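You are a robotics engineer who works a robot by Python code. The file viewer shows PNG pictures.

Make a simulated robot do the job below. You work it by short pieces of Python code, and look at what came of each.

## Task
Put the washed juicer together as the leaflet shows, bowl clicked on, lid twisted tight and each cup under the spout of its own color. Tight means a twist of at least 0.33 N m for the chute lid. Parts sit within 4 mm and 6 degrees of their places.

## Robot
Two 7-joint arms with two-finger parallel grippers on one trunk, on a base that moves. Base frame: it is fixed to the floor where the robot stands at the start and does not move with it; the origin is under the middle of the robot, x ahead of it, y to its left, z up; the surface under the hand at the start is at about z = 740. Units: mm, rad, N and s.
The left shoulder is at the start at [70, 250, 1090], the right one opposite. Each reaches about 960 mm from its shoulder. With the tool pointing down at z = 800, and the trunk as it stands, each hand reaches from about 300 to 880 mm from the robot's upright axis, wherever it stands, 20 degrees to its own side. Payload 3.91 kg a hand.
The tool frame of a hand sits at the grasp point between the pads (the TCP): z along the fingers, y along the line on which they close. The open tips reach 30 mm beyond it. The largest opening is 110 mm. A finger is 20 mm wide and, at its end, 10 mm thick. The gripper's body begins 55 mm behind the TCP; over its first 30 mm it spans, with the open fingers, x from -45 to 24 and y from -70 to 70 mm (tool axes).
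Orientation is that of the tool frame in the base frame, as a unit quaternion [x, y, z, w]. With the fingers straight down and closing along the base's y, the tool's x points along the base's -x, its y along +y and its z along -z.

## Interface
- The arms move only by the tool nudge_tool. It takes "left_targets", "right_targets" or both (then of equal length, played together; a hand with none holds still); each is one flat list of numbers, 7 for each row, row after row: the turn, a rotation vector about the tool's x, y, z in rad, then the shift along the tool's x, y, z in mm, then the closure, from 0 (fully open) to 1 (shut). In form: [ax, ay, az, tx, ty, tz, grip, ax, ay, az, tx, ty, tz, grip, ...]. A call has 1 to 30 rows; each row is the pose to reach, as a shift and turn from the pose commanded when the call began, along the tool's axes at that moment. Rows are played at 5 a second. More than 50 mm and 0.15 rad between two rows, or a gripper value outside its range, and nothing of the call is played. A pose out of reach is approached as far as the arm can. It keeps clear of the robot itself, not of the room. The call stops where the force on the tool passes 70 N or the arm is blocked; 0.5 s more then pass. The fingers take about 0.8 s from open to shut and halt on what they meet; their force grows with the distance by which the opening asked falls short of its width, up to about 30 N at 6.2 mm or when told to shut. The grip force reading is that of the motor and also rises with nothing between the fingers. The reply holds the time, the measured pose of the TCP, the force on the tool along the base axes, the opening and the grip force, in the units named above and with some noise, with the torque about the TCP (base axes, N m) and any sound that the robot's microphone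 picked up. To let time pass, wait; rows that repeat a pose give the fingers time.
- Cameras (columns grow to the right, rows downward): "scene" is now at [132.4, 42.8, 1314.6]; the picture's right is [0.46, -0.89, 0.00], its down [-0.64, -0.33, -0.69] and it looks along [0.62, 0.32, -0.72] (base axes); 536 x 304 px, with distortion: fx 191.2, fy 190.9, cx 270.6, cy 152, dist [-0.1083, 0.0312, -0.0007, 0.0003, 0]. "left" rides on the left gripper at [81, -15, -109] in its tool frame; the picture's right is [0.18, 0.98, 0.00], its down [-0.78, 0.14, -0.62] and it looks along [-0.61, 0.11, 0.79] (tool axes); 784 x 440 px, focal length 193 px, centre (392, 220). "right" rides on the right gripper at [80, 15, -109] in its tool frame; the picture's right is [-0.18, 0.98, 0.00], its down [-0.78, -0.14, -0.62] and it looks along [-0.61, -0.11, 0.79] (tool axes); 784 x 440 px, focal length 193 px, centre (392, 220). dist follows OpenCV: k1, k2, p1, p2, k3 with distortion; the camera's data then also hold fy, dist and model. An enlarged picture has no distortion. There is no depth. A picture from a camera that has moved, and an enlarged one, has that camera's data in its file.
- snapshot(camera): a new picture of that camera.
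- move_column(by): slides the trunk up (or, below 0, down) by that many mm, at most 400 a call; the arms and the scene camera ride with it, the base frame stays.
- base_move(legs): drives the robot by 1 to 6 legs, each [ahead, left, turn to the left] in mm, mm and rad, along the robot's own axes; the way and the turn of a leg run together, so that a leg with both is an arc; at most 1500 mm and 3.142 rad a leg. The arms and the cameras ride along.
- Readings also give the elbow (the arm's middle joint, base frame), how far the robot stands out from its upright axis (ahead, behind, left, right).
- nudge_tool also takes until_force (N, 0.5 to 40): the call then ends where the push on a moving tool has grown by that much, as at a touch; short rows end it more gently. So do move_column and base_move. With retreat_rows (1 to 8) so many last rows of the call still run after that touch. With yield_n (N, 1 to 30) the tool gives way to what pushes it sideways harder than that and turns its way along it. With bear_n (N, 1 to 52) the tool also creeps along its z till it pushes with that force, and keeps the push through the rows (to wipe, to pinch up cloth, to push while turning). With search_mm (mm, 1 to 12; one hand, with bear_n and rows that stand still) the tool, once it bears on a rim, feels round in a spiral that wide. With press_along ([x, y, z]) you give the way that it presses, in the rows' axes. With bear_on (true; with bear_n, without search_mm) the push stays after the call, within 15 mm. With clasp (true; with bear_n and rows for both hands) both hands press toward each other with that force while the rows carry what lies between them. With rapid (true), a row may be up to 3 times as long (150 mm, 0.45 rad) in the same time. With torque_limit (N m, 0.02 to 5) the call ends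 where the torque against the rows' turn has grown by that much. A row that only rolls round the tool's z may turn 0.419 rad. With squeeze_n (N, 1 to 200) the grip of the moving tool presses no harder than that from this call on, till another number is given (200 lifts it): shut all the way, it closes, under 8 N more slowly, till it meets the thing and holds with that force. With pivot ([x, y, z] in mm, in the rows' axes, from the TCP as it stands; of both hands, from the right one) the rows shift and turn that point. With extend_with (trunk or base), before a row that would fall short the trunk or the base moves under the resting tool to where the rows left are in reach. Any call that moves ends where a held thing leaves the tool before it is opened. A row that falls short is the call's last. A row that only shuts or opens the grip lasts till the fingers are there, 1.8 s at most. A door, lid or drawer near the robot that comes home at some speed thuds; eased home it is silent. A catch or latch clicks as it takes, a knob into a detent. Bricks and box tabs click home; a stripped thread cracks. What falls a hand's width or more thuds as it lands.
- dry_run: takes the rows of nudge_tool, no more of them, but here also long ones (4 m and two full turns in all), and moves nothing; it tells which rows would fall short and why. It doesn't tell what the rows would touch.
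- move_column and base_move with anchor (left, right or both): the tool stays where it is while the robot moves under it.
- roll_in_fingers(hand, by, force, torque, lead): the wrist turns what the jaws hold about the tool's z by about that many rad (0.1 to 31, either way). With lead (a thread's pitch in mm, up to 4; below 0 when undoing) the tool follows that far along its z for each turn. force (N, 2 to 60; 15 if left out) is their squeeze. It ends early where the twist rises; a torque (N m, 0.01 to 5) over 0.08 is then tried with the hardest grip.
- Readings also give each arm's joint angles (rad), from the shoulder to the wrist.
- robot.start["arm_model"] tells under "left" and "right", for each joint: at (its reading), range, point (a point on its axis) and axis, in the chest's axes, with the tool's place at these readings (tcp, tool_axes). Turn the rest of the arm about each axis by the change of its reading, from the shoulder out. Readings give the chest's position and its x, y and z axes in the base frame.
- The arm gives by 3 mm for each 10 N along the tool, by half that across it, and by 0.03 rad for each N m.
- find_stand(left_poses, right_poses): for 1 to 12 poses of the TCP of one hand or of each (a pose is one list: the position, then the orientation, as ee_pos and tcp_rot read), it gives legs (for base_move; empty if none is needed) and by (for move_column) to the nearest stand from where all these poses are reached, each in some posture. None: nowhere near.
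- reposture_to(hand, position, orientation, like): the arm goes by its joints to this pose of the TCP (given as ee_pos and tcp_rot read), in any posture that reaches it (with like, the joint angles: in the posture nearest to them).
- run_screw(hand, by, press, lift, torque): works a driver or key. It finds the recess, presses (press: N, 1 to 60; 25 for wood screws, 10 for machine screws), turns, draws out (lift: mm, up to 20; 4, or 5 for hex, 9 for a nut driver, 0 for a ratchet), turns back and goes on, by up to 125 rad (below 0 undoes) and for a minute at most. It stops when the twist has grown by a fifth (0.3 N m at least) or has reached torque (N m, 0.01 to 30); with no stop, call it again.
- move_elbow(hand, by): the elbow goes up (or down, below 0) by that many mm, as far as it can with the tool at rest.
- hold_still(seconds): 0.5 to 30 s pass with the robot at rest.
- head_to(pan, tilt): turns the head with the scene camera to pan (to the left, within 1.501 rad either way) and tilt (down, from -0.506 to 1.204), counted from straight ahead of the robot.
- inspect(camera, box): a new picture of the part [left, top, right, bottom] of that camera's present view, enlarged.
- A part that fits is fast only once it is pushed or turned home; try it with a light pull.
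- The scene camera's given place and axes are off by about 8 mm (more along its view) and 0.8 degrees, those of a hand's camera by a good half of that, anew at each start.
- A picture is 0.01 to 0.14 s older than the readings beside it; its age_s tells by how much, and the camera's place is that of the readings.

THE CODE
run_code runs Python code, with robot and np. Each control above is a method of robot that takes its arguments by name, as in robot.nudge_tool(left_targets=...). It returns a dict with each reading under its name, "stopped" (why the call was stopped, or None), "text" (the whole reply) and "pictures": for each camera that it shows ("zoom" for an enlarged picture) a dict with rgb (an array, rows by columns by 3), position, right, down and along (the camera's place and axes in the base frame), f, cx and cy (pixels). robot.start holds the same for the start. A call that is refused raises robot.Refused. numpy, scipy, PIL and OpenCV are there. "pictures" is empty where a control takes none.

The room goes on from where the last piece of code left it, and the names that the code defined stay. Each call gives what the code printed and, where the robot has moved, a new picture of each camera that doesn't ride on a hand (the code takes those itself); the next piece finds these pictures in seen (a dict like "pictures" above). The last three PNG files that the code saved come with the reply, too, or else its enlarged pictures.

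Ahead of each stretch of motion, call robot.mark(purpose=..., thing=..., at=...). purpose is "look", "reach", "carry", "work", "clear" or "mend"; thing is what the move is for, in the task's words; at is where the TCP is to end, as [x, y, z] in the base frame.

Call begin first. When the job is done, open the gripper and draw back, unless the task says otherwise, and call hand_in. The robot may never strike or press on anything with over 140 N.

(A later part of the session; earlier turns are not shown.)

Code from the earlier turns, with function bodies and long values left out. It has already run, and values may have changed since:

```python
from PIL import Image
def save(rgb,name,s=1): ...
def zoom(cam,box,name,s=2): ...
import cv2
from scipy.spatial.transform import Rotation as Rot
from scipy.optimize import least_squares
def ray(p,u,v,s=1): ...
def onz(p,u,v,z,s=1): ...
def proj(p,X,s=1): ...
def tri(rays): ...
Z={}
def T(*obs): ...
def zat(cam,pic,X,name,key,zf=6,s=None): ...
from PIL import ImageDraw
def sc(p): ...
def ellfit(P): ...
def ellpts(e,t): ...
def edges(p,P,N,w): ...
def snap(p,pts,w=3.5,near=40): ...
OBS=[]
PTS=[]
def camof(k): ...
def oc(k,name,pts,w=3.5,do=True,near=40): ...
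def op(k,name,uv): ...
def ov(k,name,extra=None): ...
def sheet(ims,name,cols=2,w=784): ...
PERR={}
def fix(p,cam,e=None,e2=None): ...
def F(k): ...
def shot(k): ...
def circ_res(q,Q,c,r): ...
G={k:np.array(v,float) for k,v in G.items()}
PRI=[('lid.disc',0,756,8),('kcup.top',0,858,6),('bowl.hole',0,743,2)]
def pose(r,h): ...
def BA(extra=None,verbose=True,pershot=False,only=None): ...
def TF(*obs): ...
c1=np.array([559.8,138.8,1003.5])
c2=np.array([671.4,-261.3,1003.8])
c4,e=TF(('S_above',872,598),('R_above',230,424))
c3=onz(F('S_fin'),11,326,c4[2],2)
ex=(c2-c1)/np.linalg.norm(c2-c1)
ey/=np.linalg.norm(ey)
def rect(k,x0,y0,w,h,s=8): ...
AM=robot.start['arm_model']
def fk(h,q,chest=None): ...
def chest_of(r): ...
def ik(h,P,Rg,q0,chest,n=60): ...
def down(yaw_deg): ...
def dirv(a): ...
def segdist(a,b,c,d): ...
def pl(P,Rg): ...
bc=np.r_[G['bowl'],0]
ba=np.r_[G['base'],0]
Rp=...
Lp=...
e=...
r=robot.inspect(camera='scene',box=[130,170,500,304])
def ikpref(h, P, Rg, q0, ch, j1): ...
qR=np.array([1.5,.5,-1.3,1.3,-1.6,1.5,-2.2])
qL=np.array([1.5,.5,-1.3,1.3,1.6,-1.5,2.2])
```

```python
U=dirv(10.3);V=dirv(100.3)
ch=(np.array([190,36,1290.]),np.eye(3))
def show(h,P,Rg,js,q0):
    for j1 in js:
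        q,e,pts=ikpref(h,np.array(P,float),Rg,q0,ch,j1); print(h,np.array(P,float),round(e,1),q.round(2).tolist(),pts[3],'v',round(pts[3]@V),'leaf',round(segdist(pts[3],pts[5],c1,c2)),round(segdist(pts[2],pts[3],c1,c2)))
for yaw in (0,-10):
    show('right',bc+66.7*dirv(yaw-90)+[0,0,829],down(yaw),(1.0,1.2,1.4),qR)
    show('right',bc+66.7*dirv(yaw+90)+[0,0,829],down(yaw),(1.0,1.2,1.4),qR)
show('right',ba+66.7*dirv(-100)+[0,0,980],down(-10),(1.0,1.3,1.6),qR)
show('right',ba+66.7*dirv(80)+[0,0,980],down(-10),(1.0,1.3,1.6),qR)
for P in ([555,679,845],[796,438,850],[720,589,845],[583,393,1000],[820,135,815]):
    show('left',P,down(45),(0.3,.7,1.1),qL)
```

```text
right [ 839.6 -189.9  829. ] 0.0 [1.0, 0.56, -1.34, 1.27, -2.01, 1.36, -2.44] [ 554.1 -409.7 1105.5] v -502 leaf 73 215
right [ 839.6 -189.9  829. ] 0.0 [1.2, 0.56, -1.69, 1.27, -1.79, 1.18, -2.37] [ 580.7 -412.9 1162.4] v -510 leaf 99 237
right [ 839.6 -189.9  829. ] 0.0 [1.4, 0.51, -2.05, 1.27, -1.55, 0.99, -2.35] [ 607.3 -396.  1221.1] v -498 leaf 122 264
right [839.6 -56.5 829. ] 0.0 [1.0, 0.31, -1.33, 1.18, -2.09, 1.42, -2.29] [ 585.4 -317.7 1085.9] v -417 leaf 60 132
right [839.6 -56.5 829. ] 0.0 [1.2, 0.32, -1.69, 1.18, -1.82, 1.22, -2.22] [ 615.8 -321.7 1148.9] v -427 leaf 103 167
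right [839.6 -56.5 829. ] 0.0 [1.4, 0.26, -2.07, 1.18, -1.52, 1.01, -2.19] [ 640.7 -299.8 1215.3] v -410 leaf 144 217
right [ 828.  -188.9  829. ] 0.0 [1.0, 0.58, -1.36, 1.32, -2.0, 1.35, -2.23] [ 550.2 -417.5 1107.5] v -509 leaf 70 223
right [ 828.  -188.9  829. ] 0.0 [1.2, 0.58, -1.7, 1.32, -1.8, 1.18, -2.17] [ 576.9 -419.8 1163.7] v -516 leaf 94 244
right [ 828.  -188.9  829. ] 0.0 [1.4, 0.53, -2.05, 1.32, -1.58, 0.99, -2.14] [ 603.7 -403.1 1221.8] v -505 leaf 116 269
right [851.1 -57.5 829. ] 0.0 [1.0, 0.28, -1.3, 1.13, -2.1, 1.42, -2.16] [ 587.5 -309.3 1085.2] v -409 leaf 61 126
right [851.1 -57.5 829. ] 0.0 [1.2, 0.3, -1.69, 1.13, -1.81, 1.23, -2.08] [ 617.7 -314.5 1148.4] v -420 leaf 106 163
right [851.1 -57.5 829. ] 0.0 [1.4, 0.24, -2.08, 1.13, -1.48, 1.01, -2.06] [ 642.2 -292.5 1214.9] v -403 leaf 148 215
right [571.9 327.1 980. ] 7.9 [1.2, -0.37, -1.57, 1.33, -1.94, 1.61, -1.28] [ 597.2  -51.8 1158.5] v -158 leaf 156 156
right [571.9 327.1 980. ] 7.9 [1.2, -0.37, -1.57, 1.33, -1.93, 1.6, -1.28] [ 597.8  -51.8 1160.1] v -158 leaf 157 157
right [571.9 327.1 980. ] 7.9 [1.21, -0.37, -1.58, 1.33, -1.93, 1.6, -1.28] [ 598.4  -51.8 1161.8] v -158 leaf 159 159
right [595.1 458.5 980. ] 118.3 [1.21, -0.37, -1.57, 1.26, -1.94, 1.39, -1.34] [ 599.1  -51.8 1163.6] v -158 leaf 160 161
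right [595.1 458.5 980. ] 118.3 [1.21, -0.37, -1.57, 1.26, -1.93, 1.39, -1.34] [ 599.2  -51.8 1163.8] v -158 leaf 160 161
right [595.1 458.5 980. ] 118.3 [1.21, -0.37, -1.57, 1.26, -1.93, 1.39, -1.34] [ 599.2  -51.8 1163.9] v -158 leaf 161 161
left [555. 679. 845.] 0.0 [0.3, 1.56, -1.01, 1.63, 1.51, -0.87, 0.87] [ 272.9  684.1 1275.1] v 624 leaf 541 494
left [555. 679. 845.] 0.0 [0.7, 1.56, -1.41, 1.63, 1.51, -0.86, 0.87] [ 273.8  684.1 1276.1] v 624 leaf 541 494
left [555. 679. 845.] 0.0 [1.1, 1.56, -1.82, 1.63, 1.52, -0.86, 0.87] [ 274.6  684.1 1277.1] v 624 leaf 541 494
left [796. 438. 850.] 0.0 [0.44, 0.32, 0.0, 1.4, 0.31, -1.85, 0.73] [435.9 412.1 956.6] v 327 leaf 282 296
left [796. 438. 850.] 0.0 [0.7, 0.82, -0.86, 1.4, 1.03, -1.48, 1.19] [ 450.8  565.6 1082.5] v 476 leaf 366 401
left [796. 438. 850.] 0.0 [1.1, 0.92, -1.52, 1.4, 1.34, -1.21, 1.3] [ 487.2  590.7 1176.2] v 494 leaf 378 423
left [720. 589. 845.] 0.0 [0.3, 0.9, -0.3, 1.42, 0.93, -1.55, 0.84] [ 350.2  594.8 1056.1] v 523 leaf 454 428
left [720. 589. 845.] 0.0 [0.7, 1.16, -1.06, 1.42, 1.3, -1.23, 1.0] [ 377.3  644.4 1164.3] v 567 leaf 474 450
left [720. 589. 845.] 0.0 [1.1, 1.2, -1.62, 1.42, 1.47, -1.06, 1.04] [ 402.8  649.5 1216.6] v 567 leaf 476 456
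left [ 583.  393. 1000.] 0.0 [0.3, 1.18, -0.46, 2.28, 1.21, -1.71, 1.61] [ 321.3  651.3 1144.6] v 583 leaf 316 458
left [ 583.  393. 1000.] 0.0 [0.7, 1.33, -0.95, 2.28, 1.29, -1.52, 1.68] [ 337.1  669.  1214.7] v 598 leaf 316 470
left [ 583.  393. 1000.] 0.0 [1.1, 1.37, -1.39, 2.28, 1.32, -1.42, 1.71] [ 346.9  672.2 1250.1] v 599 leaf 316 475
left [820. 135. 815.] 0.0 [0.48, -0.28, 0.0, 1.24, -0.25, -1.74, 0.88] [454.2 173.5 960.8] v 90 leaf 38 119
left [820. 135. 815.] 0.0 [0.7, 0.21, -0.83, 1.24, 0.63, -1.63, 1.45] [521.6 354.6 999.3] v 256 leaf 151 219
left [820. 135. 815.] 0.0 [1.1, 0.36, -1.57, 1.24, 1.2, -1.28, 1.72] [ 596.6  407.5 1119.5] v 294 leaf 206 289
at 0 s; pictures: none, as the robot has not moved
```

```python
def brief(r,hs=('left','right')):
    global LAST; LAST=r
    for h in hs:
        if h+'_ee_pos' not in r: continue
        p,Rm=pose(r,h); z=Rm.apply([0,0,1]); x=Rm.apply([1,0,0])
        print(h,'p',p,'yaw %.1f'%np.degrees(np.arctan2(-x[1],-x[0])),'z',z.round(3).tolist(),'F',r[h+'_wrist_force'],'T',r[h+'_ft_torque'],'gap',r[h+'_finger_gap'],r[h+'_finger_force'],'\n    q',np.round(r[h+'_joint angles'],2).tolist(),'elbow',r[h+'_elbow'])
    print('stopped',r['stopped'],'t',r['clock'],'chest',r['chest position'],{k:v for k,v in r.items() if k not in robot.start})
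robot.mark(purpose='reach',thing='bowl',at=[840,-190,829])
r=robot.move_column(by=200); brief(r)
r=robot.base_move(legs=[[186,0,0.314]]); print(r['text'])
```

```text
left p [ 405.6  464.1 1290.8] yaw -0.0 z [-0.002, -0.002, -1.0] F [-0.3, -0.4, -0.4] T [-0.03, -0.04, 0.01] gap 109.9 0.0 
    q [0.11, 1.9, 0.23, 2.04, 2.02, -1.71, 0.52] elbow [74.9, 630.1, 1420.8]
right p [ 577.6    4.8 1297.2] yaw -0.0 z [-0.002, -0.002, -1.0] F [-0.4, 0.3, -0.1] T [-0.02, -0.01, 0.02] gap 110.0 0.0 
    q [1.69, 0.22, -1.2, 1.47, -1.49, 1.98, -1.85] elbow [459.9, -319.1, 1344.1]
stopped None t 3.0 chest [5.1, 3.0, 1289.0] {}
clock: 5.3
left_ee_pos: [420.9, 597.9, 1292.6]
left_tcp_rot: [-0.159, 0.987, -0.001, -0.001]
left_wrist_force: [0.6, 0.1, 0.2]
left_ft_torque: [-0.02, -0.02, -0.01]
left_finger_gap: 109.9
left_finger_force: 0.1
left_joint angles: [0.108, 1.897, 0.23, 2.037, 2.018, -1.712, 0.518]
left_elbow: [56.3, 647.5, 1422.4]
right_ee_pos: [728.9, 214.5, 1298.5]
right_tcp_rot: [-0.159, 0.987, -0.001, -0.001]
right_wrist_force: [0.1, -0.1, 0.4]
right_ft_torque: [0.01, 0.0, 0.0]
right_finger_gap: 110.0
right_finger_force: 0.1
right_joint angles: [1.689, 0.22, -1.199, 1.473, -1.489, 1.976, -1.85]
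right_elbow: [720.5, -130.4, 1341.5]
trunk travel left (down, up): [-725.0, 215.0]
robot x, y, heading: [182.7, 28.4, 0.322]
stands out: [627.0, 290.0, 713.0, 396.0]
chest position: [185.2, 33.1, 1289.5]
chest axes: [[0.9492, 0.3146, -0.0032], [-0.3146, 0.9492, -0.0017], [0.0025, 0.0026, 1.0]]
head pan, tilt: [0.478, 0.799]
at 5 s; pictures: scene
```

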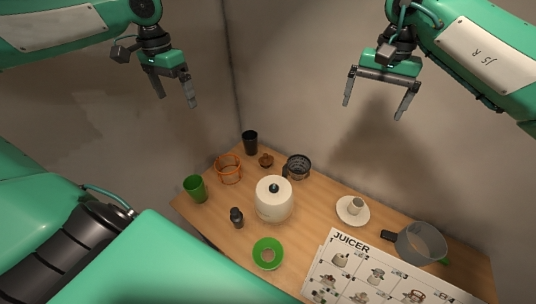

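```python
S1=seen['scene']; L1=robot.snapshot(camera='left')['pictures']['left']; R1=robot.snapshot(camera='right')['pictures']['right']
def cpts(n,t=None):
    t=np.linspace(0,2*np.pi,120,endpoint=False) if t is None else t
    c=G[n.split('.')[0]]; z,r=G[n]; return np.c_[c[0]+r*np.cos(t),c[1]+r*np.sin(t),z+0*t]
def ovm(k,name=None,names=None,extra=(),gam=.7):
    p=Z[k]; s=sc(p); im=Image.fromarray((255*(p['rgb']/255.)**gam).astype(np.uint8)).resize((int(p['rgb'].shape[1]*s),int(p['rgb'].shape[0]*s)),Image.LANCZOS); d=ImageDraw.Draw(im); q=F(k)
    sets=[cpts(n)[::2] for n in (names if names is not None else [n for n in G if '.' in n])]+list(extra)
    for X in sets:
        X=np.atleast_2d(X); X=X[(X-q['position'])@q['along']>20]
        if len(X):
            for u in proj(q,X,s):
                if abs(u).max()<5000: d.ellipse([u[0]-1.2,u[1]-1.2,u[0]+1.2,u[1]+1.2],fill=(0,255,255))
    if name: im.save(name)
    return im
zat('scene',S1,[840,-123,800],None,'S1_bowl',5); zat('scene',S1,[820,135,780],None,'S1_lid'); zat('scene',S1,[640,400,880],None,'S1_base',5)
for k,n in (('S1_bowl','a.png'),('S1_lid','b.png'),('S1_base','c.png')): ovm(k,n)
```

```text
at 5 s; pictures: a.png, b.png, c.png
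```

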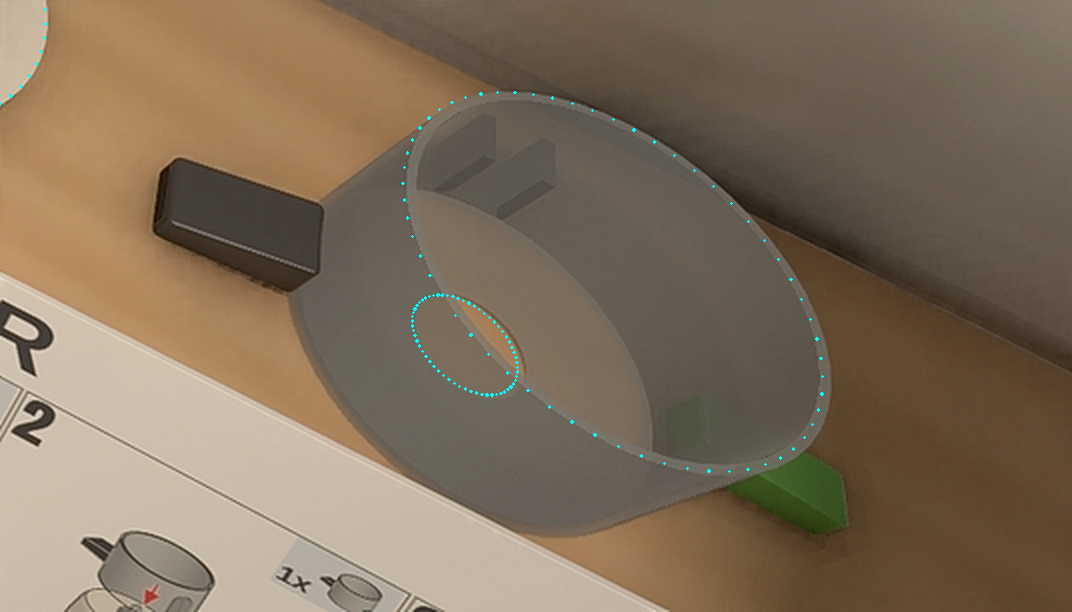

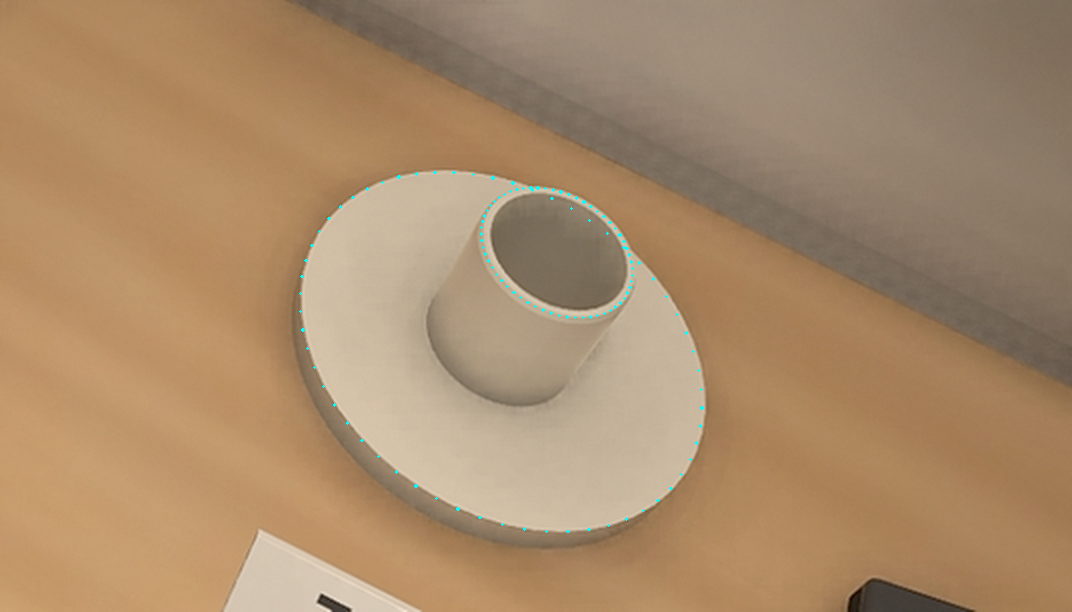

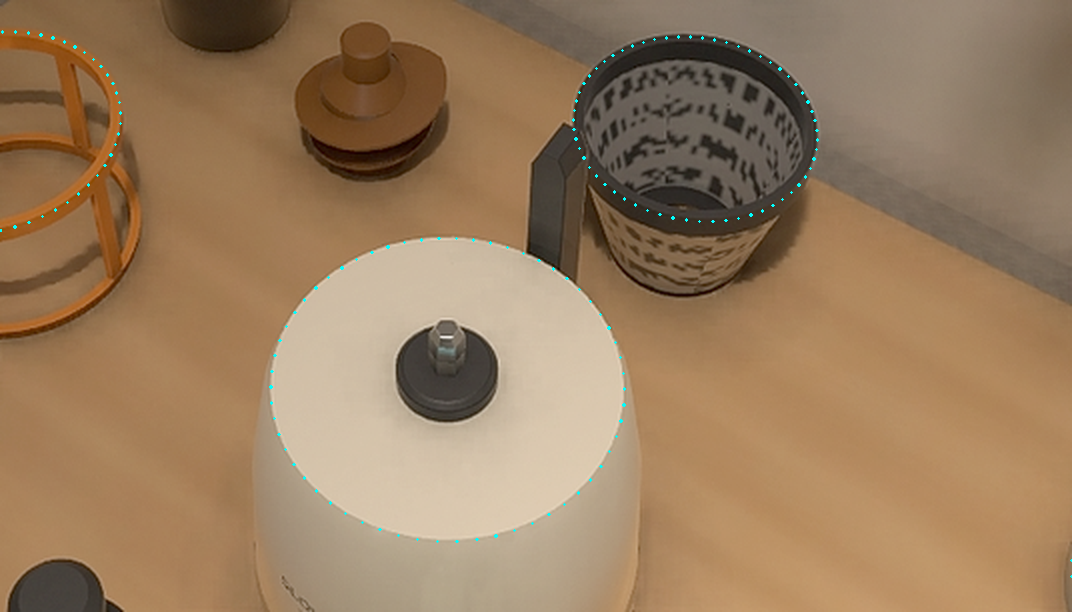

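```python
Z['L1']=L1;Z['R1']=R1
ovm('L1','a.png',[]);ovm('R1','b.png',[])
zat('scene',S1,[680,640,800],None,'S1_aug',6); ovm('S1_aug','c.png')
```

```text
at 5 s; pictures: a.png, b.png, c.png
```

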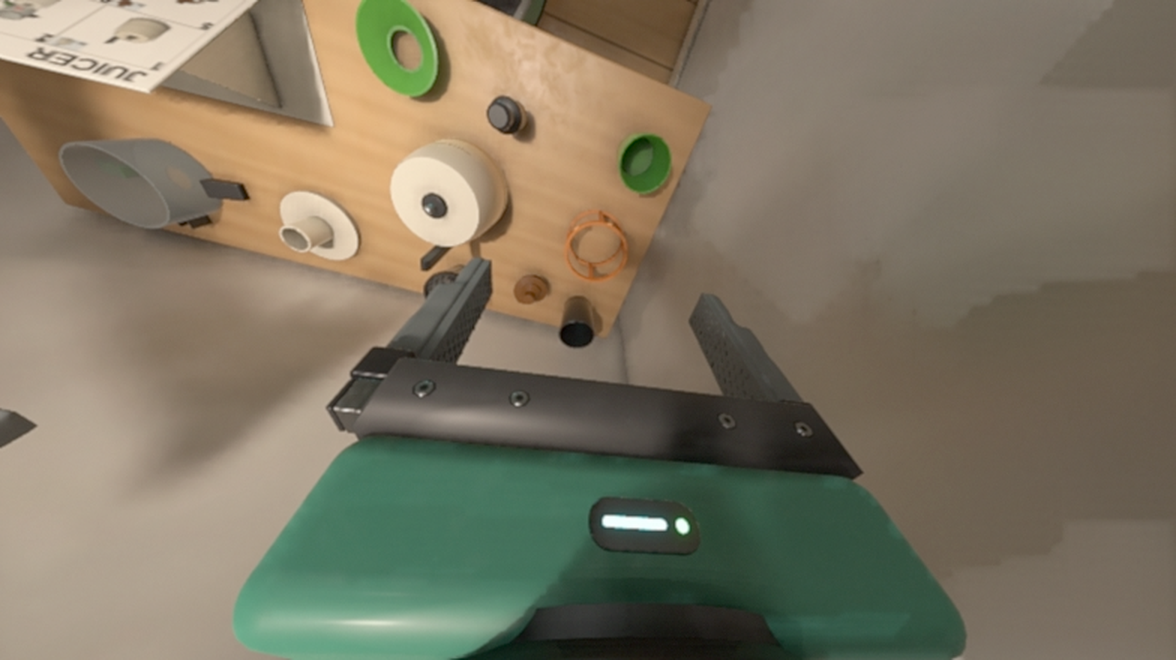

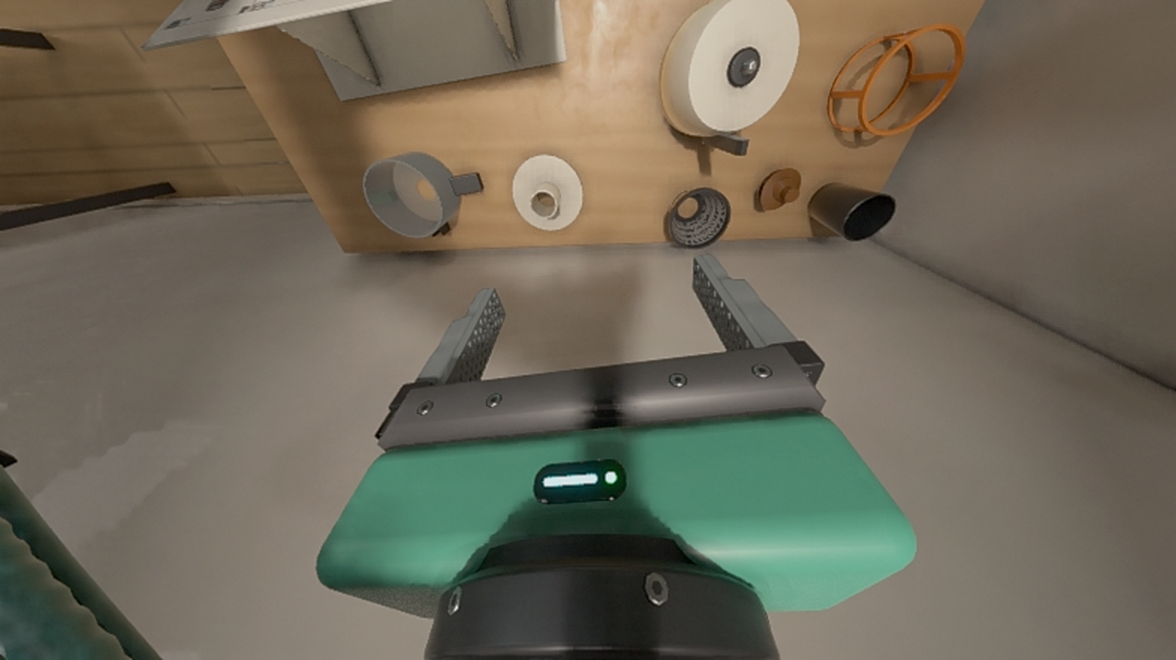

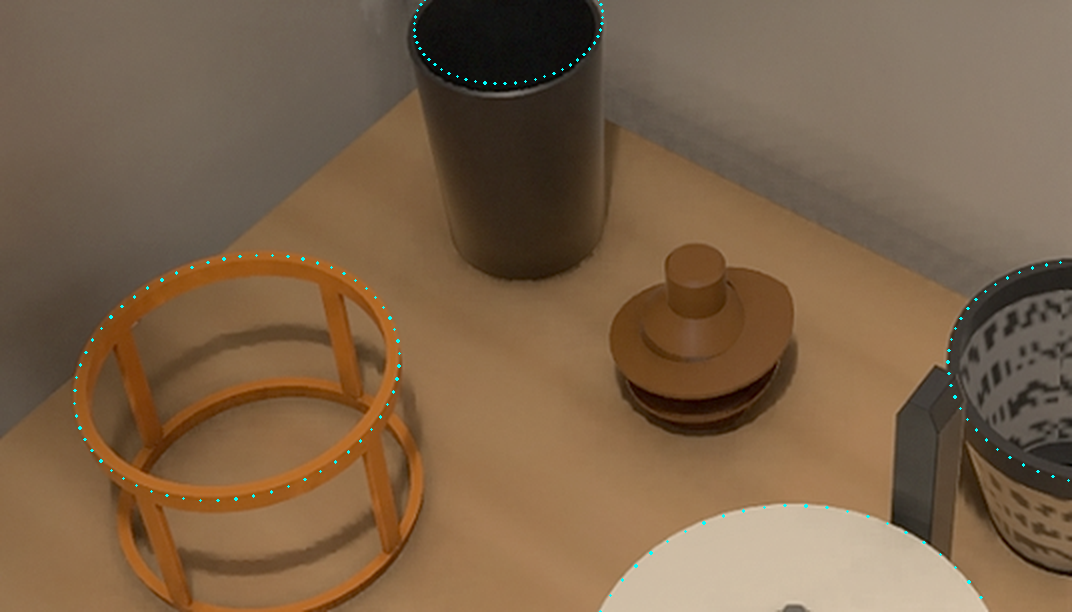

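```python
def osnap(k,n,w=3,shift=(0,0),ang=None):
    t=np.radians(np.arange(0,360,12.) if ang is None else np.linspace(ang[0],ang[1],24))
    p=Z[k]; P=proj(F(k),cpts(n,t),sc(p))+np.array(shift)
    oc(k,n,P,w,near=40)
zat('right',R1,[840,-123,790],None,'R1_bowl'); zat('right',R1,[815,133,780],None,'R1_lid'); zat('right',R1,[796,438,800],None,'R1_sieve'); zat('right',R1,[610,393,900],None,'R1_base',3.6); zat('right',R1,[730,660,820],None,'R1_aug')
zat('left',L1,[815,133,790],None,'L1_lid'); zat('left',L1,[605,393,900],None,'L1_base',4.5); zat('left',L1,[555,679,800],None,'L1_cage'); zat('left',L1,[730,660,830],None,'L1_aug'); zat('left',L1,[840,-123,800],None,'L1_bowl');zat('left',L1,[374,669,830],None,'L1_gcup')
zat('scene',S1,[738,728,820],None,'S1_kcup')
oc('S1_bowl','bowl.top',[(406,185),(420,125),(470,97),(520,92),(620,116),(720,180),(795,270),(831,370),(815,435),(765,468),(700,472),(600,438),(500,362),(435,270)],2.5)
oc('S1_kcup','kcup.top',[(0,0)]*6,do=False); OBS.pop()
for k,n in [('S1_lid','lid.disc'),('S1_base','base.top'),('S1_aug','cage.top'),('R1_lid','lid.disc'),('R1_base','base.top'),('L1_base','base.top'),('L1_cage','cage.top'),('L1_gcup','gcup.top'),('R1_bowl','bowl.top')]:
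    osnap(k,n,3)
G['kcup']=np.array([742.,731.]); G['kcup.top']=np.array([865.5,42.5])
ovm('R1_bowl','a.png');ovm('R1_base','b.png');ovm('L1_base','c.png')
```

```text
at 5 s; pictures: a.png, b.png, c.png
```

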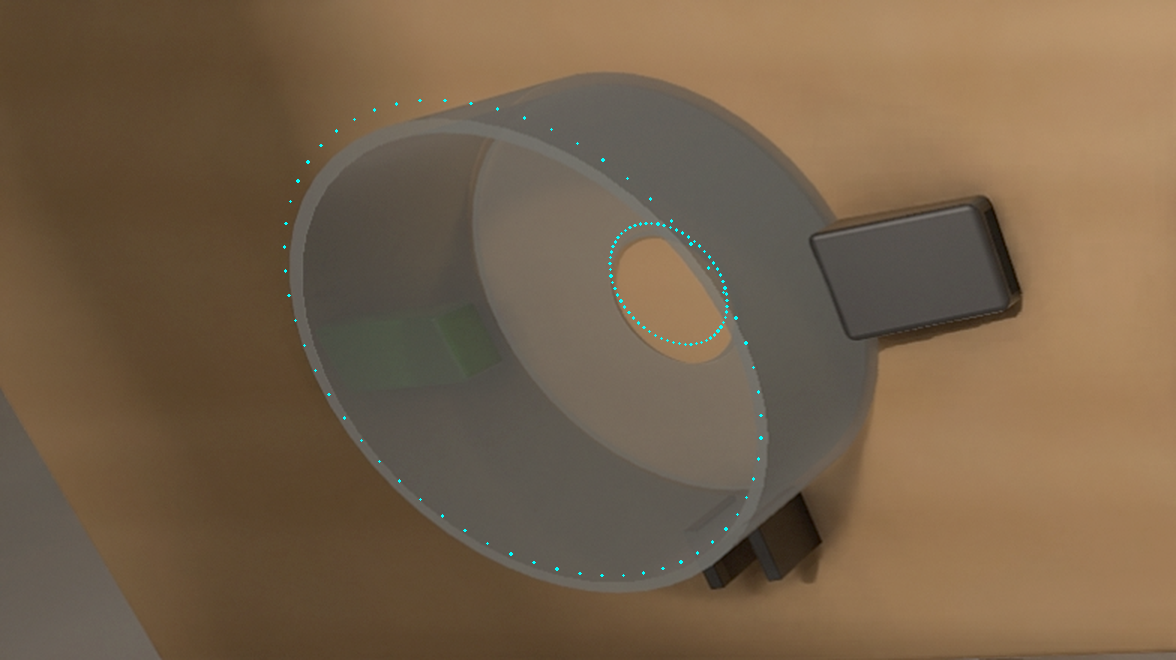

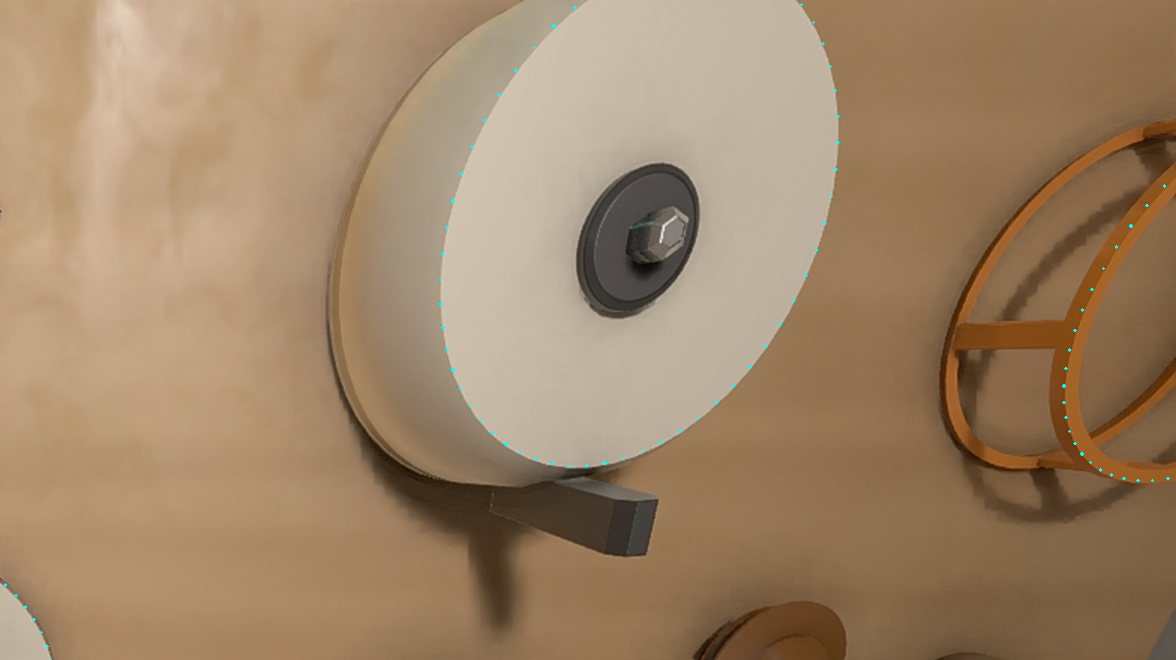

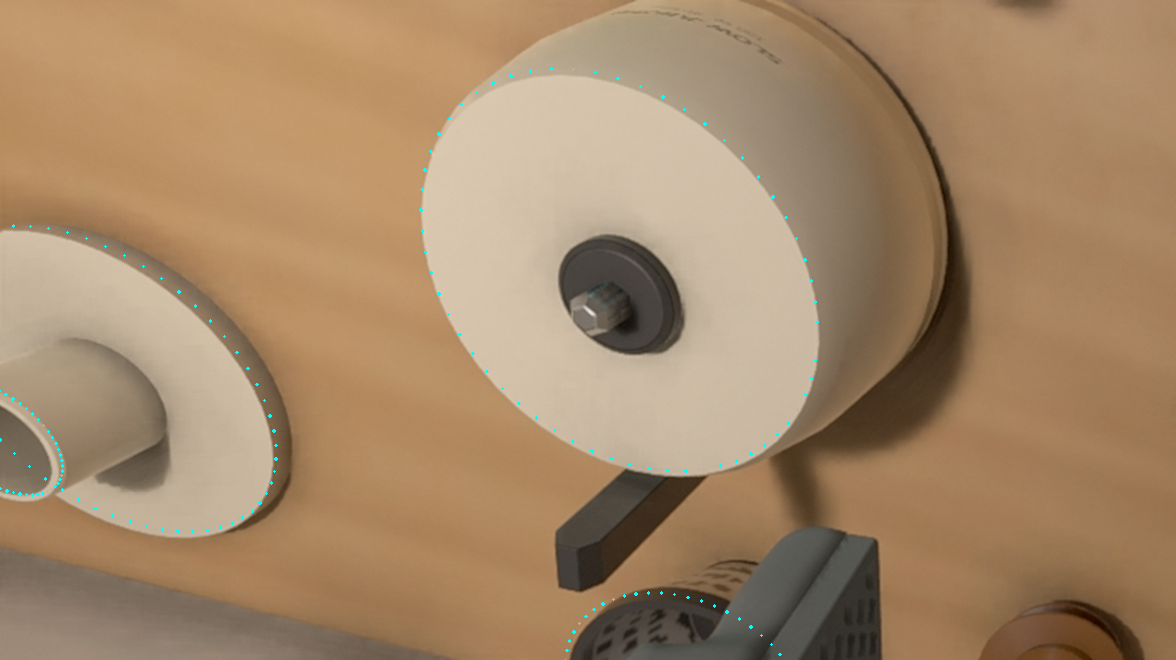

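```python
ovm('R1_sieve','a.png');ovm('R1_aug','b.png');ovm('L1_aug','c.png')
```

```text
at 5 s; pictures: a.png, b.png, c.png
```

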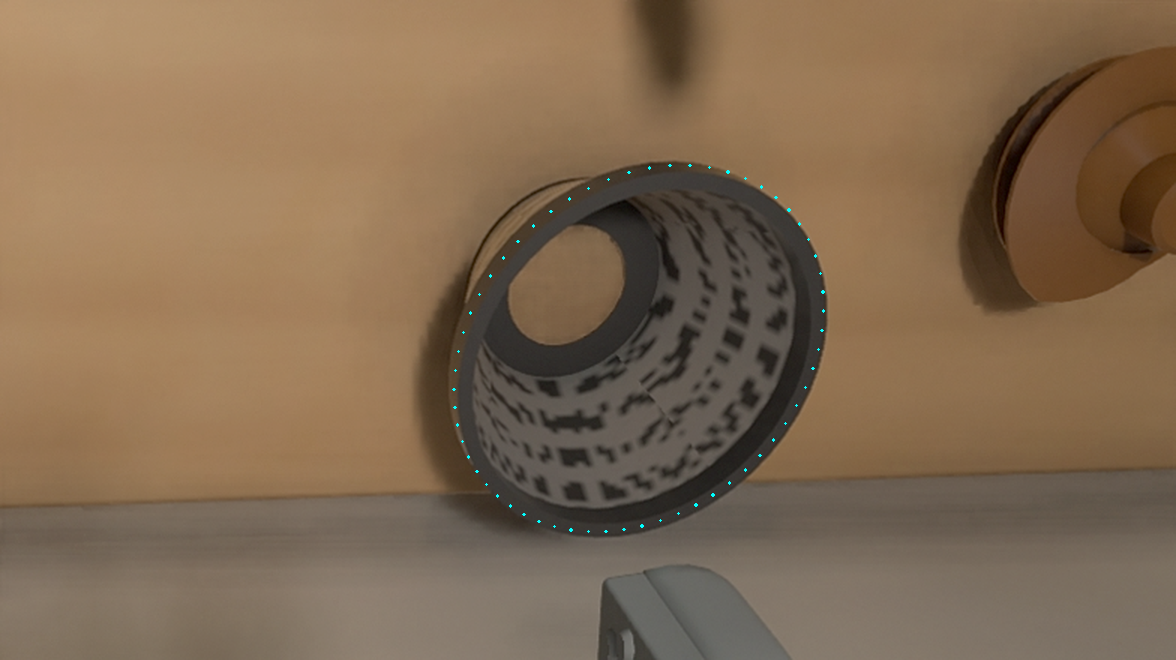

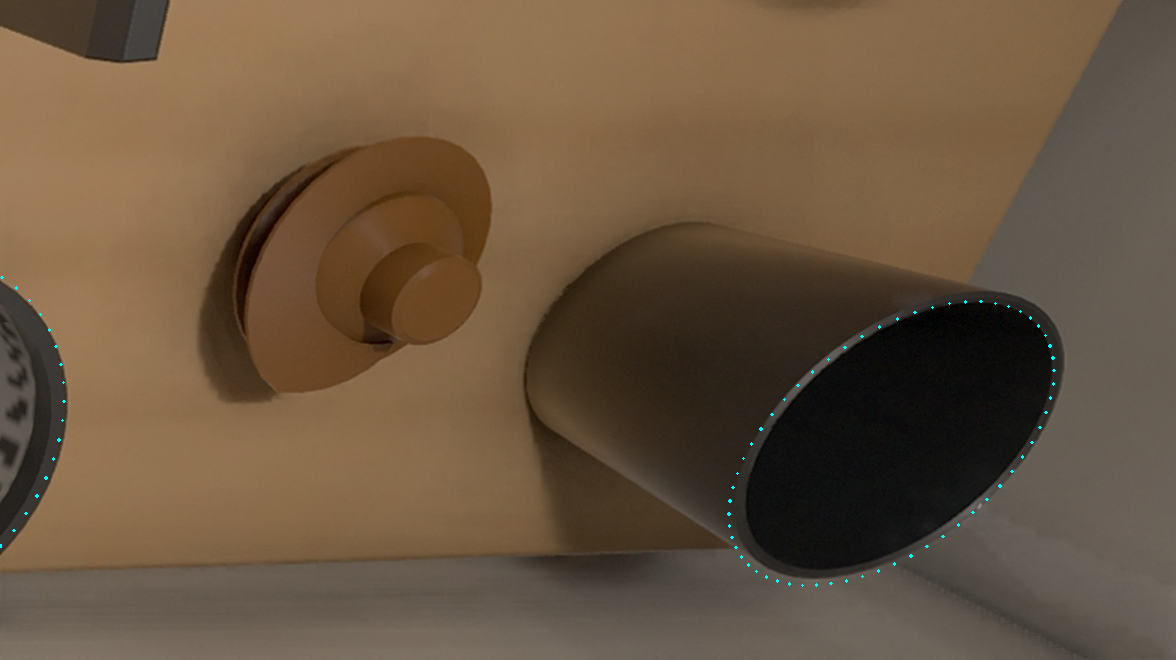

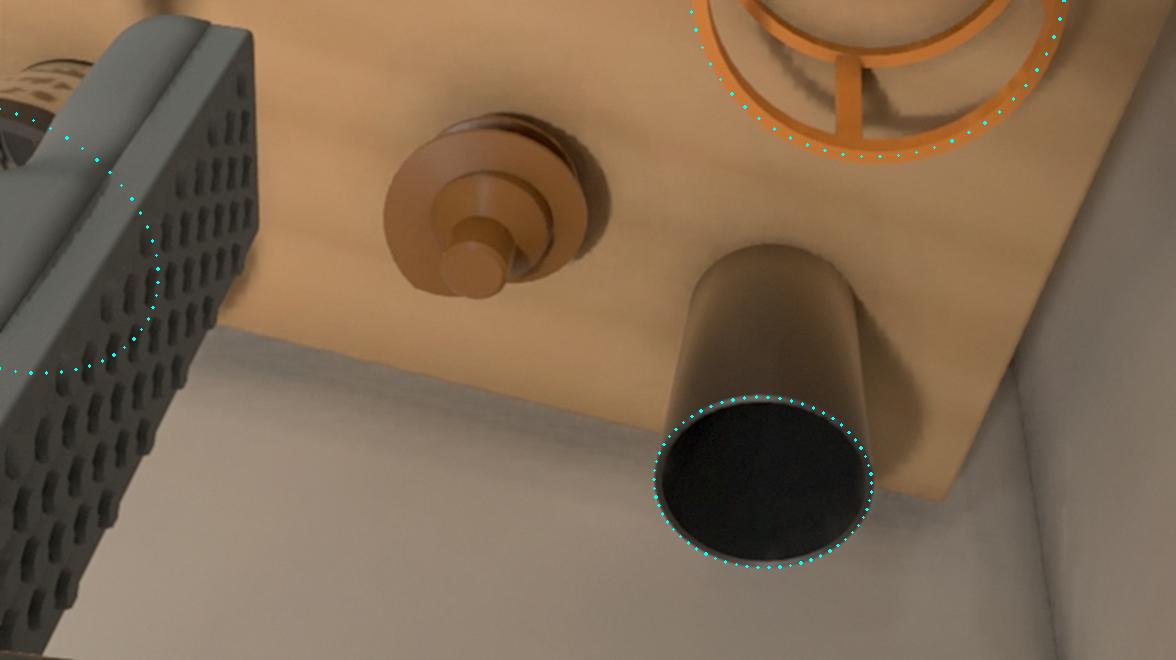

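```python
oc('R1_bowl','bowl.top',[(290,265),(310,185),(370,133),(440,118),(530,137),(640,205),(730,315),(767,440),(750,520),(700,570),(620,592),(500,563),(390,480),(315,370)],3)
osnap('L1_base','base.top',3,(0,4)); osnap('L1_cage','cage.top',3,(0,4)); osnap('L1_gcup','gcup.top',3,(0,3)); osnap('L1_lid','lid.disc',3,(-2,5))
oc('R1_aug','kcup.top',[(738,505),(760,425),(830,350),(920,302),(985,291),(1045,310),(1064,360),(1040,435),(970,515),(880,568),(820,579),(760,560)],2.5)
oc('L1_aug','kcup.top',[(656,482),(680,425),(720,402),(765,396),(820,408),(860,445),(872,485),(855,532),(810,561),(765,567),(705,552),(668,520)],2.5)
oc('R1_sieve','sieve.top',[(458,400),(480,310),(540,228),(620,178),(690,169),(770,192),(815,245),(828,315),(800,410),(740,485),(660,529),(595,537),(520,518),(472,465)],2.5)
osnap('S1_base','sieve.top',2.5,ang=(-80,100))
G['aug']=np.array([720.,589]);G['aug.top']=np.array([832,12.])
oc('R1_aug','aug.top',[(393,310),(405,278),(430,259),(455,255),(476,267),(481,290),(468,320),(445,339),(420,344),(400,334)],2)
oc('L1_aug','aug.top',[(441,268),(450,249),(474,241),(497,250),(506,270),(497,290),(474,298),(450,289)],2)
oc('S1_aug','aug.top',[(665,265),(675,249),(697,243),(718,251),(725,266),(716,282),(694,288),(673,281)],2)
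op('R1_base','tip',(672,232));op('L1_base','tip',(590,319));op('S1_base','tip',(446,326))
op('R1_base','post',(642,527));op('L1_base','post',(569,567))
OBS[:]=[o for o in OBS if (o[0],o[1]) not in [('Sleft','gcup.top'),('Lbowl','bowl.hole'),('Lbowl','bowl.top')]]
PRI[:]=[]
BA(pershot=True)
for k,v in PERR.items(): print(k,v)
```

```text
abc [ 9.6 55.8 30.1] +- [0.1 0.3 0.7]
aug [730.9 600.8] +- [0.7 0.6]
aug.top [821.  13.] +- [1.3 0.1]
base [584.7 394.2] +- [0.6 0.3]
base.top [893.6  69.1] +- [1.1 0.1]
bowl [ 846.7 -126.8] +- [0.9 0.6]
bowl.hole [740.7  20.2] +- [1.5 0.1]
bowl.top [838.1  69.6] +- [1.3 0.1]
cage [556.4 683.3] +- [0.6 0.6]
cage.top [828.7  64.8] +- [1.2 0.1]
fun [425.5 263.6] +- [0.6 0.4]
fun.hole [759.   23.4] +- [1.2 0.1]
fun.top [783.9  58. ] +- [1.2 0.1]
gcup [374.2 672.1] +- [0.6 0.6]
gcup.top [863.5  43. ] +- [1.3 0.1]
kcup [741.1 732.9] +- [0.8 0.7]
kcup.top [864.2  42.9] +- [1.3 0.1]
lid [817.  133.4] +- [0.8 0.4]
lid.disc [754.3  74.2] +- [1.3 0.1]
lid.top [823.3  26. ] +- [1.3 0.1]
post [665.5 413.  954.2] +- [0.7 0.5 1.2]
ptop [425.2 442.4 863.3] +- [0.6 0.5 1.5]
sieve [799.9 441.1] +- [0.7 0.5]
sieve.top [832.4  58.5] +- [1.2 0.1]
tip [584.6 394.3 927.2] +- [0.6 0.4 1.1]
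scene [ 4.9 -3.1 -9.  -0.9 -8.5  5.3] +- [0.7 0.7 0.8 1.1 1.1 0.9]
left [-5.3  1.9  3.   8.4 -2.7  7.6] +- [0.2 0.5 0.9 1.2 1.2 1. ]
right [-4.5  0.2 -4.2 -7.5 -0.3 -7.7] +- [0.2 0.5 1.  1.1 1.  0.9]
[('S_top', 'base.top', 0.25), ('L_top', 'base.top', 0.18), ('R_top', 'base.top', 0.22), ('S_fun', 'fun.top', 0.08), ('L_fun', 'fun.top', 0.25), ('S_fun', 'fun.hole', 0.21), ('L_fun', 'fun.hole', 0.23), ('S_cage', 'cage.top', 0.1), ('L_cage', 'cage.top', 0.25), ('S_top', 'sieve.top', 0.12), ('R_sieve', 'sieve.top', 0.19), ('L_gcup', 'gcup.top', 0.24), ('Rbowl', 'bowl.top', 0.17), ('Rbowl', 'bowl.hole', 0.41), ('Rlid', 'lid.top', 0.15), ('Rlid', 'lid.disc', 0.14), ('Sback', 'kcup.top', 1.15), ('S1_bowl', 'bowl.top', 0.16), ('S1_lid', 'lid.disc', 0.23), ('S1_base', 'base.top', 0.12), ('S1_aug', 'cage.top', 0.17), ('R1_lid', 'lid.disc', 0.19), ('R1_base', 'base.top', 0.16), ('R1_bowl', 'bowl.top', 0.19), ('L1_base', 'base.top', 0.18), ('L1_cage', 'cage.top', 0.58), ('L1_gcup', 'gcup.top', 0.21), ('L1_lid', 'lid.disc', 0.14), ('R1_aug', 'kcup.top', 0.3), ('L1_aug', 'kcup.top', 0.28), ('R1_sieve', 'sieve.top', 0.21), ('S1_base', 'sieve.top', 0.16), ('R1_aug', 'aug.top', 0.16), ('L1_aug', 'aug.top', 0.23), ('S1_aug', 'aug.top', 0.22), ('S_top', 'tip', array([0.2, 0.7])), ('L_top', 'tip', array([0.7, 0.4])), ('R_top', 'tip', array([-0.1,  0.3])), ('S_top', 'post', array([-4.1,  0.6])), ('R_top', 'post', array([-0.8,  2.3])), ('S_push', 'ptop', array([-0.7,  0.6])), ('L_push', 'ptop', array([-0.2,  0.4])), ('R1_base', 'tip', array([0.5, 0.4])), ('L1_base', 'tip', array([-2.9, -0.1])), ('S1_base', 'tip', array([0.4, 1.6])), ('R1_base', 'post', array([ 1.2, -1.2])), ('L1_base', 'post', array([-0.7,  0.2])), ('L_fm', array([0.2, 1.6])), ('L_fm', array([-0.8, -0.2])), ('L_fp', array([-0.1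, -1.8])), ('L_fp', array([0.4, 1. ])), ('R_fm', array([0.2, 1.5])), ('R_fm', array([-0. , -0.3])), ('R_fp', array([-0.5, -1.4])), ('R_fp', array([-0.1, -0.1])), ('S_fleft', array([-0.2,  0.2])), ('S_fleft', array([-0.1, -0.4])), ('S_fright', array([0.2, 0.8])), ('S_fright', array([-0.2,  0.1])), ('S_fright', array([-0.3, -0.5]))]
('L', np.float64(324.0), np.float64(450.0), np.float64(1200.0), np.float64(60.0), np.float64(11.0), np.float64(-79.0)) [ 0.2  0.2 -0.4  0.1  0.2  0.9]
('L', np.float64(350.0), np.float64(560.0), np.float64(1400.0), np.float64(54.0), np.float64(29.0), np.float64(-79.0)) [-0.3 -0.3  0.1  0.   0.4 -1.8]
('R', np.float64(498.0), np.float64(20.0), np.float64(1210.0), np.float64(61.0), np.float64(-11.0), np.float64(-79.0)) [ 0.1 -0.1  0.2 -0.4 -0.3  0.5]
('R', np.float64(650.0), np.float64(204.0), np.float64(1410.0), np.float64(61.0), np.float64(8.0), np.float64(-79.0)) [-0.1  0.2  0.   0.6  0.1 -0.7]
('S', np.float64(132.0), np.float64(43.0), np.float64(1315.0), np.float64(62.0), np.float64(32.0), np.float64(-72.0)) [-0.1 -0.1  0.1 -0.1  0.2 -0. ]
('S', np.float64(295.0), np.float64(112.0), np.float64(1514.0), np.float64(48.0), np.float64(50.0), np.float64(-72.0)) [ 0.1  0.1 -0.1  0.1 -0.3 -0.2]
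at 5 s; pictures: none, as the robot has not moved
```

```python
def crop(k,X,w=120,mag=None,gam=.55,extra=(),names=()):
    # magnified crop around 3D point X; returns image and mapping
    p=Z[k]; u,v=proj(F(k),np.array(X,float))[0]; l,t=int(u-w/2),int(v-w/2); mag=mag or 560//w
    im=Image.fromarray((255*(p['rgb']/255.)**gam).astype(np.uint8)).crop((l,t,l+w,t+w)).resize((w*mag,w*mag),Image.BICUBIC); d=ImageDraw.Draw(im)
    for Xs in list(extra)+[cpts(n) for n in names]:
        for q in (proj(F(k),Xs)-[l,t])*mag: d.ellipse([q[0]-1.5,q[1]-1.5,q[0]+1.5,q[1]+1.5],fill=(0,255,255))
    return im,(l,t,mag)
zat('right',R1,[665,412,930],None,'R1_post');zat('left',L1,[665,412,930],None,'L1_post');zat('scene',S1,[665,412,930],None,'S1_post')
CR={};ims=[]
for k in ('R1_post','L1_post','S1_post','S_top'):
    im,m=crop(k,[665,412,948],112); CR[k]=m; ims.append(im)
sheet(ims,'a.png',2,560); print(CR)
sp=[(811,238),(853,338),(977,206),(1010,305)]
sq=[(323,207),(318,273),(181,160),(170,224)]
print([TF(('R1_bowl',*a),('S1_bowl',*b)) for a,b in zip([sp[0],sp[1],sp[2],sp[3]],[sq[1],sq[0],sq[3],sq[2]])])
```

```text
{'R1_post': (373, 169, 5), 'L1_post': (334, 192, 5), 'S1_post': (214, 84, 5), 'S_top': (247, -12, 5)}
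[(array([811.6, -63.9, 769.2]), [0.3, 0.3]), (array([842.4, -55.2, 767.6]), [0.7, 0.7]), (array([797.6, -13.9, 752.1]), [0.8, 0.8]), (array([827.2,  -4.9, 754.6]), [1.3, 1.3])]
at 5 s; pictures: a.png
```

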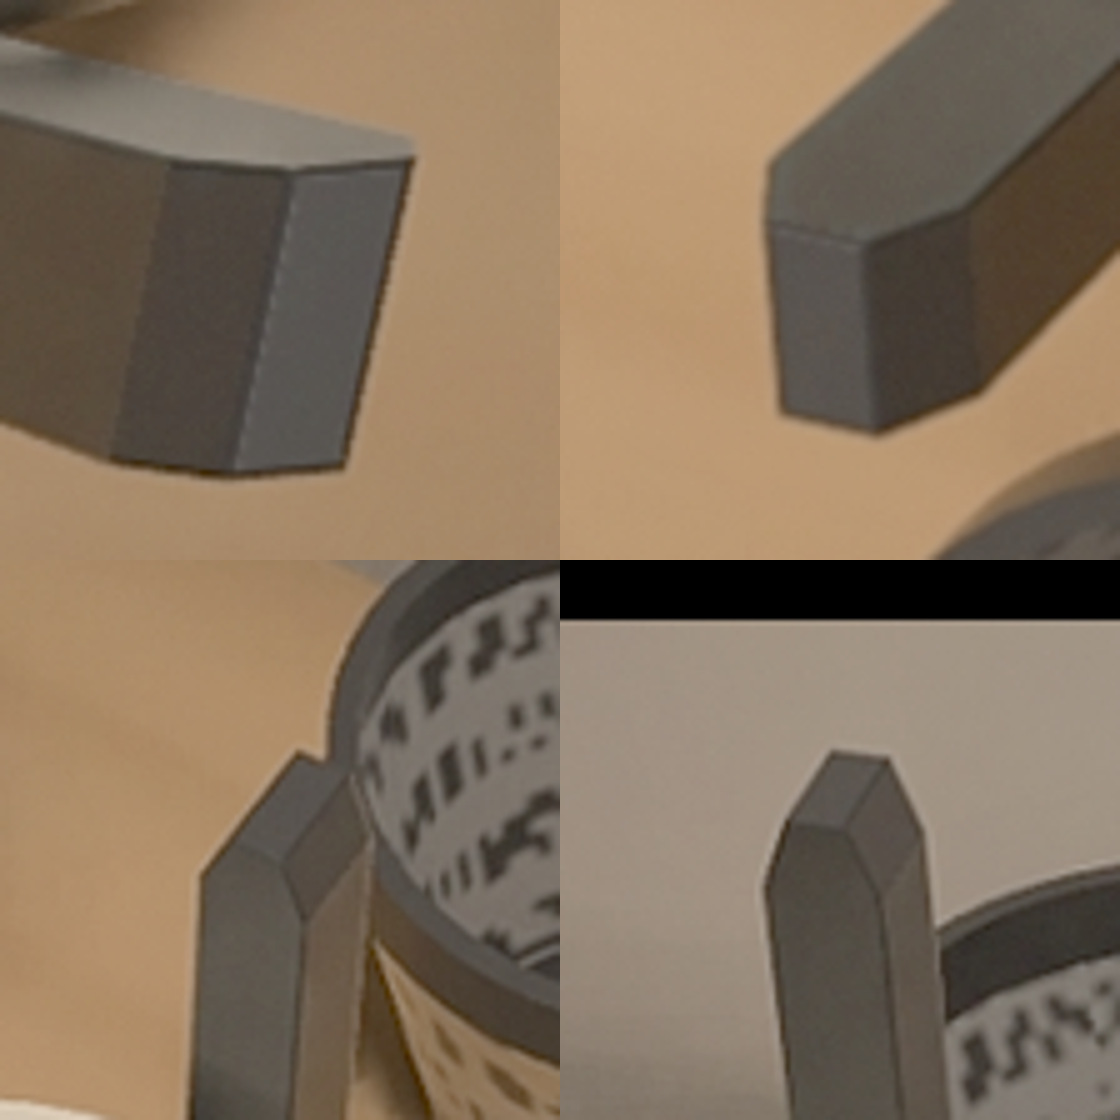

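```python
def cr(k,u,v): l,t,m=CR[k]; return ray(F(k),l+(u%560)/m,t+(v%560)/m)
cs={'inner right':[('R1_post',291,174),('L1_post',768,229),('S1_post',281,862),('S_top',847,829)],
'inner left':[('R1_post',414,157),('L1_post',866,246),('S1_post',238,841),('S_top',790,822)],
'outer right':[('R1_post',232,475),('L1_post',783,412),('S_top',889,758)],
'outer left':[('R1_post',345,468),('L1_post',877,434),('S1_post',299,752),('S_top',833,750)],
'sh inner right':[('R1_post',172,162),('S1_post',305,918),('S_top',880,897)],
'sh inner left':[('L1_post',968,208),('S1_post',200,878),('S_top',764,888)]}
PC={}
for n,o in cs.items():
    X,e=tri([cr(*a) for a in o]); d=X[:2]-G['base']; PC[n]=X; print(n,X,e,np.hypot(*d).round(1),np.degrees(np.arctan2(d[1],d[0])).round(1))
pc=np.mean([PC[n] for n in list(cs)[:4]],0); d=pc[:2]-G['base']; print(pc,np.degrees(np.arctan2(d[1],d[0])))
PTS[:]=[o for o in PTS if o[1]!='post' and o[0] not in('L1_base','S1_base')]
r=LAST=robot.snapshot(camera='right'); print(r['text'])
```

```text
inner right [659.2 407.4 953.2] [0.1, 0.3, 0.2, 0.2] 75.7 10.0
inner left [657.4 414.5 953.2] [0.6, 0.2, 0.8, 0.0] 75.5 15.6
outer right [675.8 411.3 953.6] [0.1, 0.1, 0.1] 92.8 10.6
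outer left [674.2 418.6 953.6] [0.2, 0.1, 0.2, 0.1] 92.9 15.2
sh inner right [659.9 403.4 944.3] [0.2, 0.2, 0.2] 75.8 7.0
sh inner left [656.1 418.6 943.4] [0.3, 0.3, 0.2] 75.5 18.8
[666.7 413.  953.4] 12.877685506445383
taken
at 5 s; pictures: none, as the robot has not moved
```

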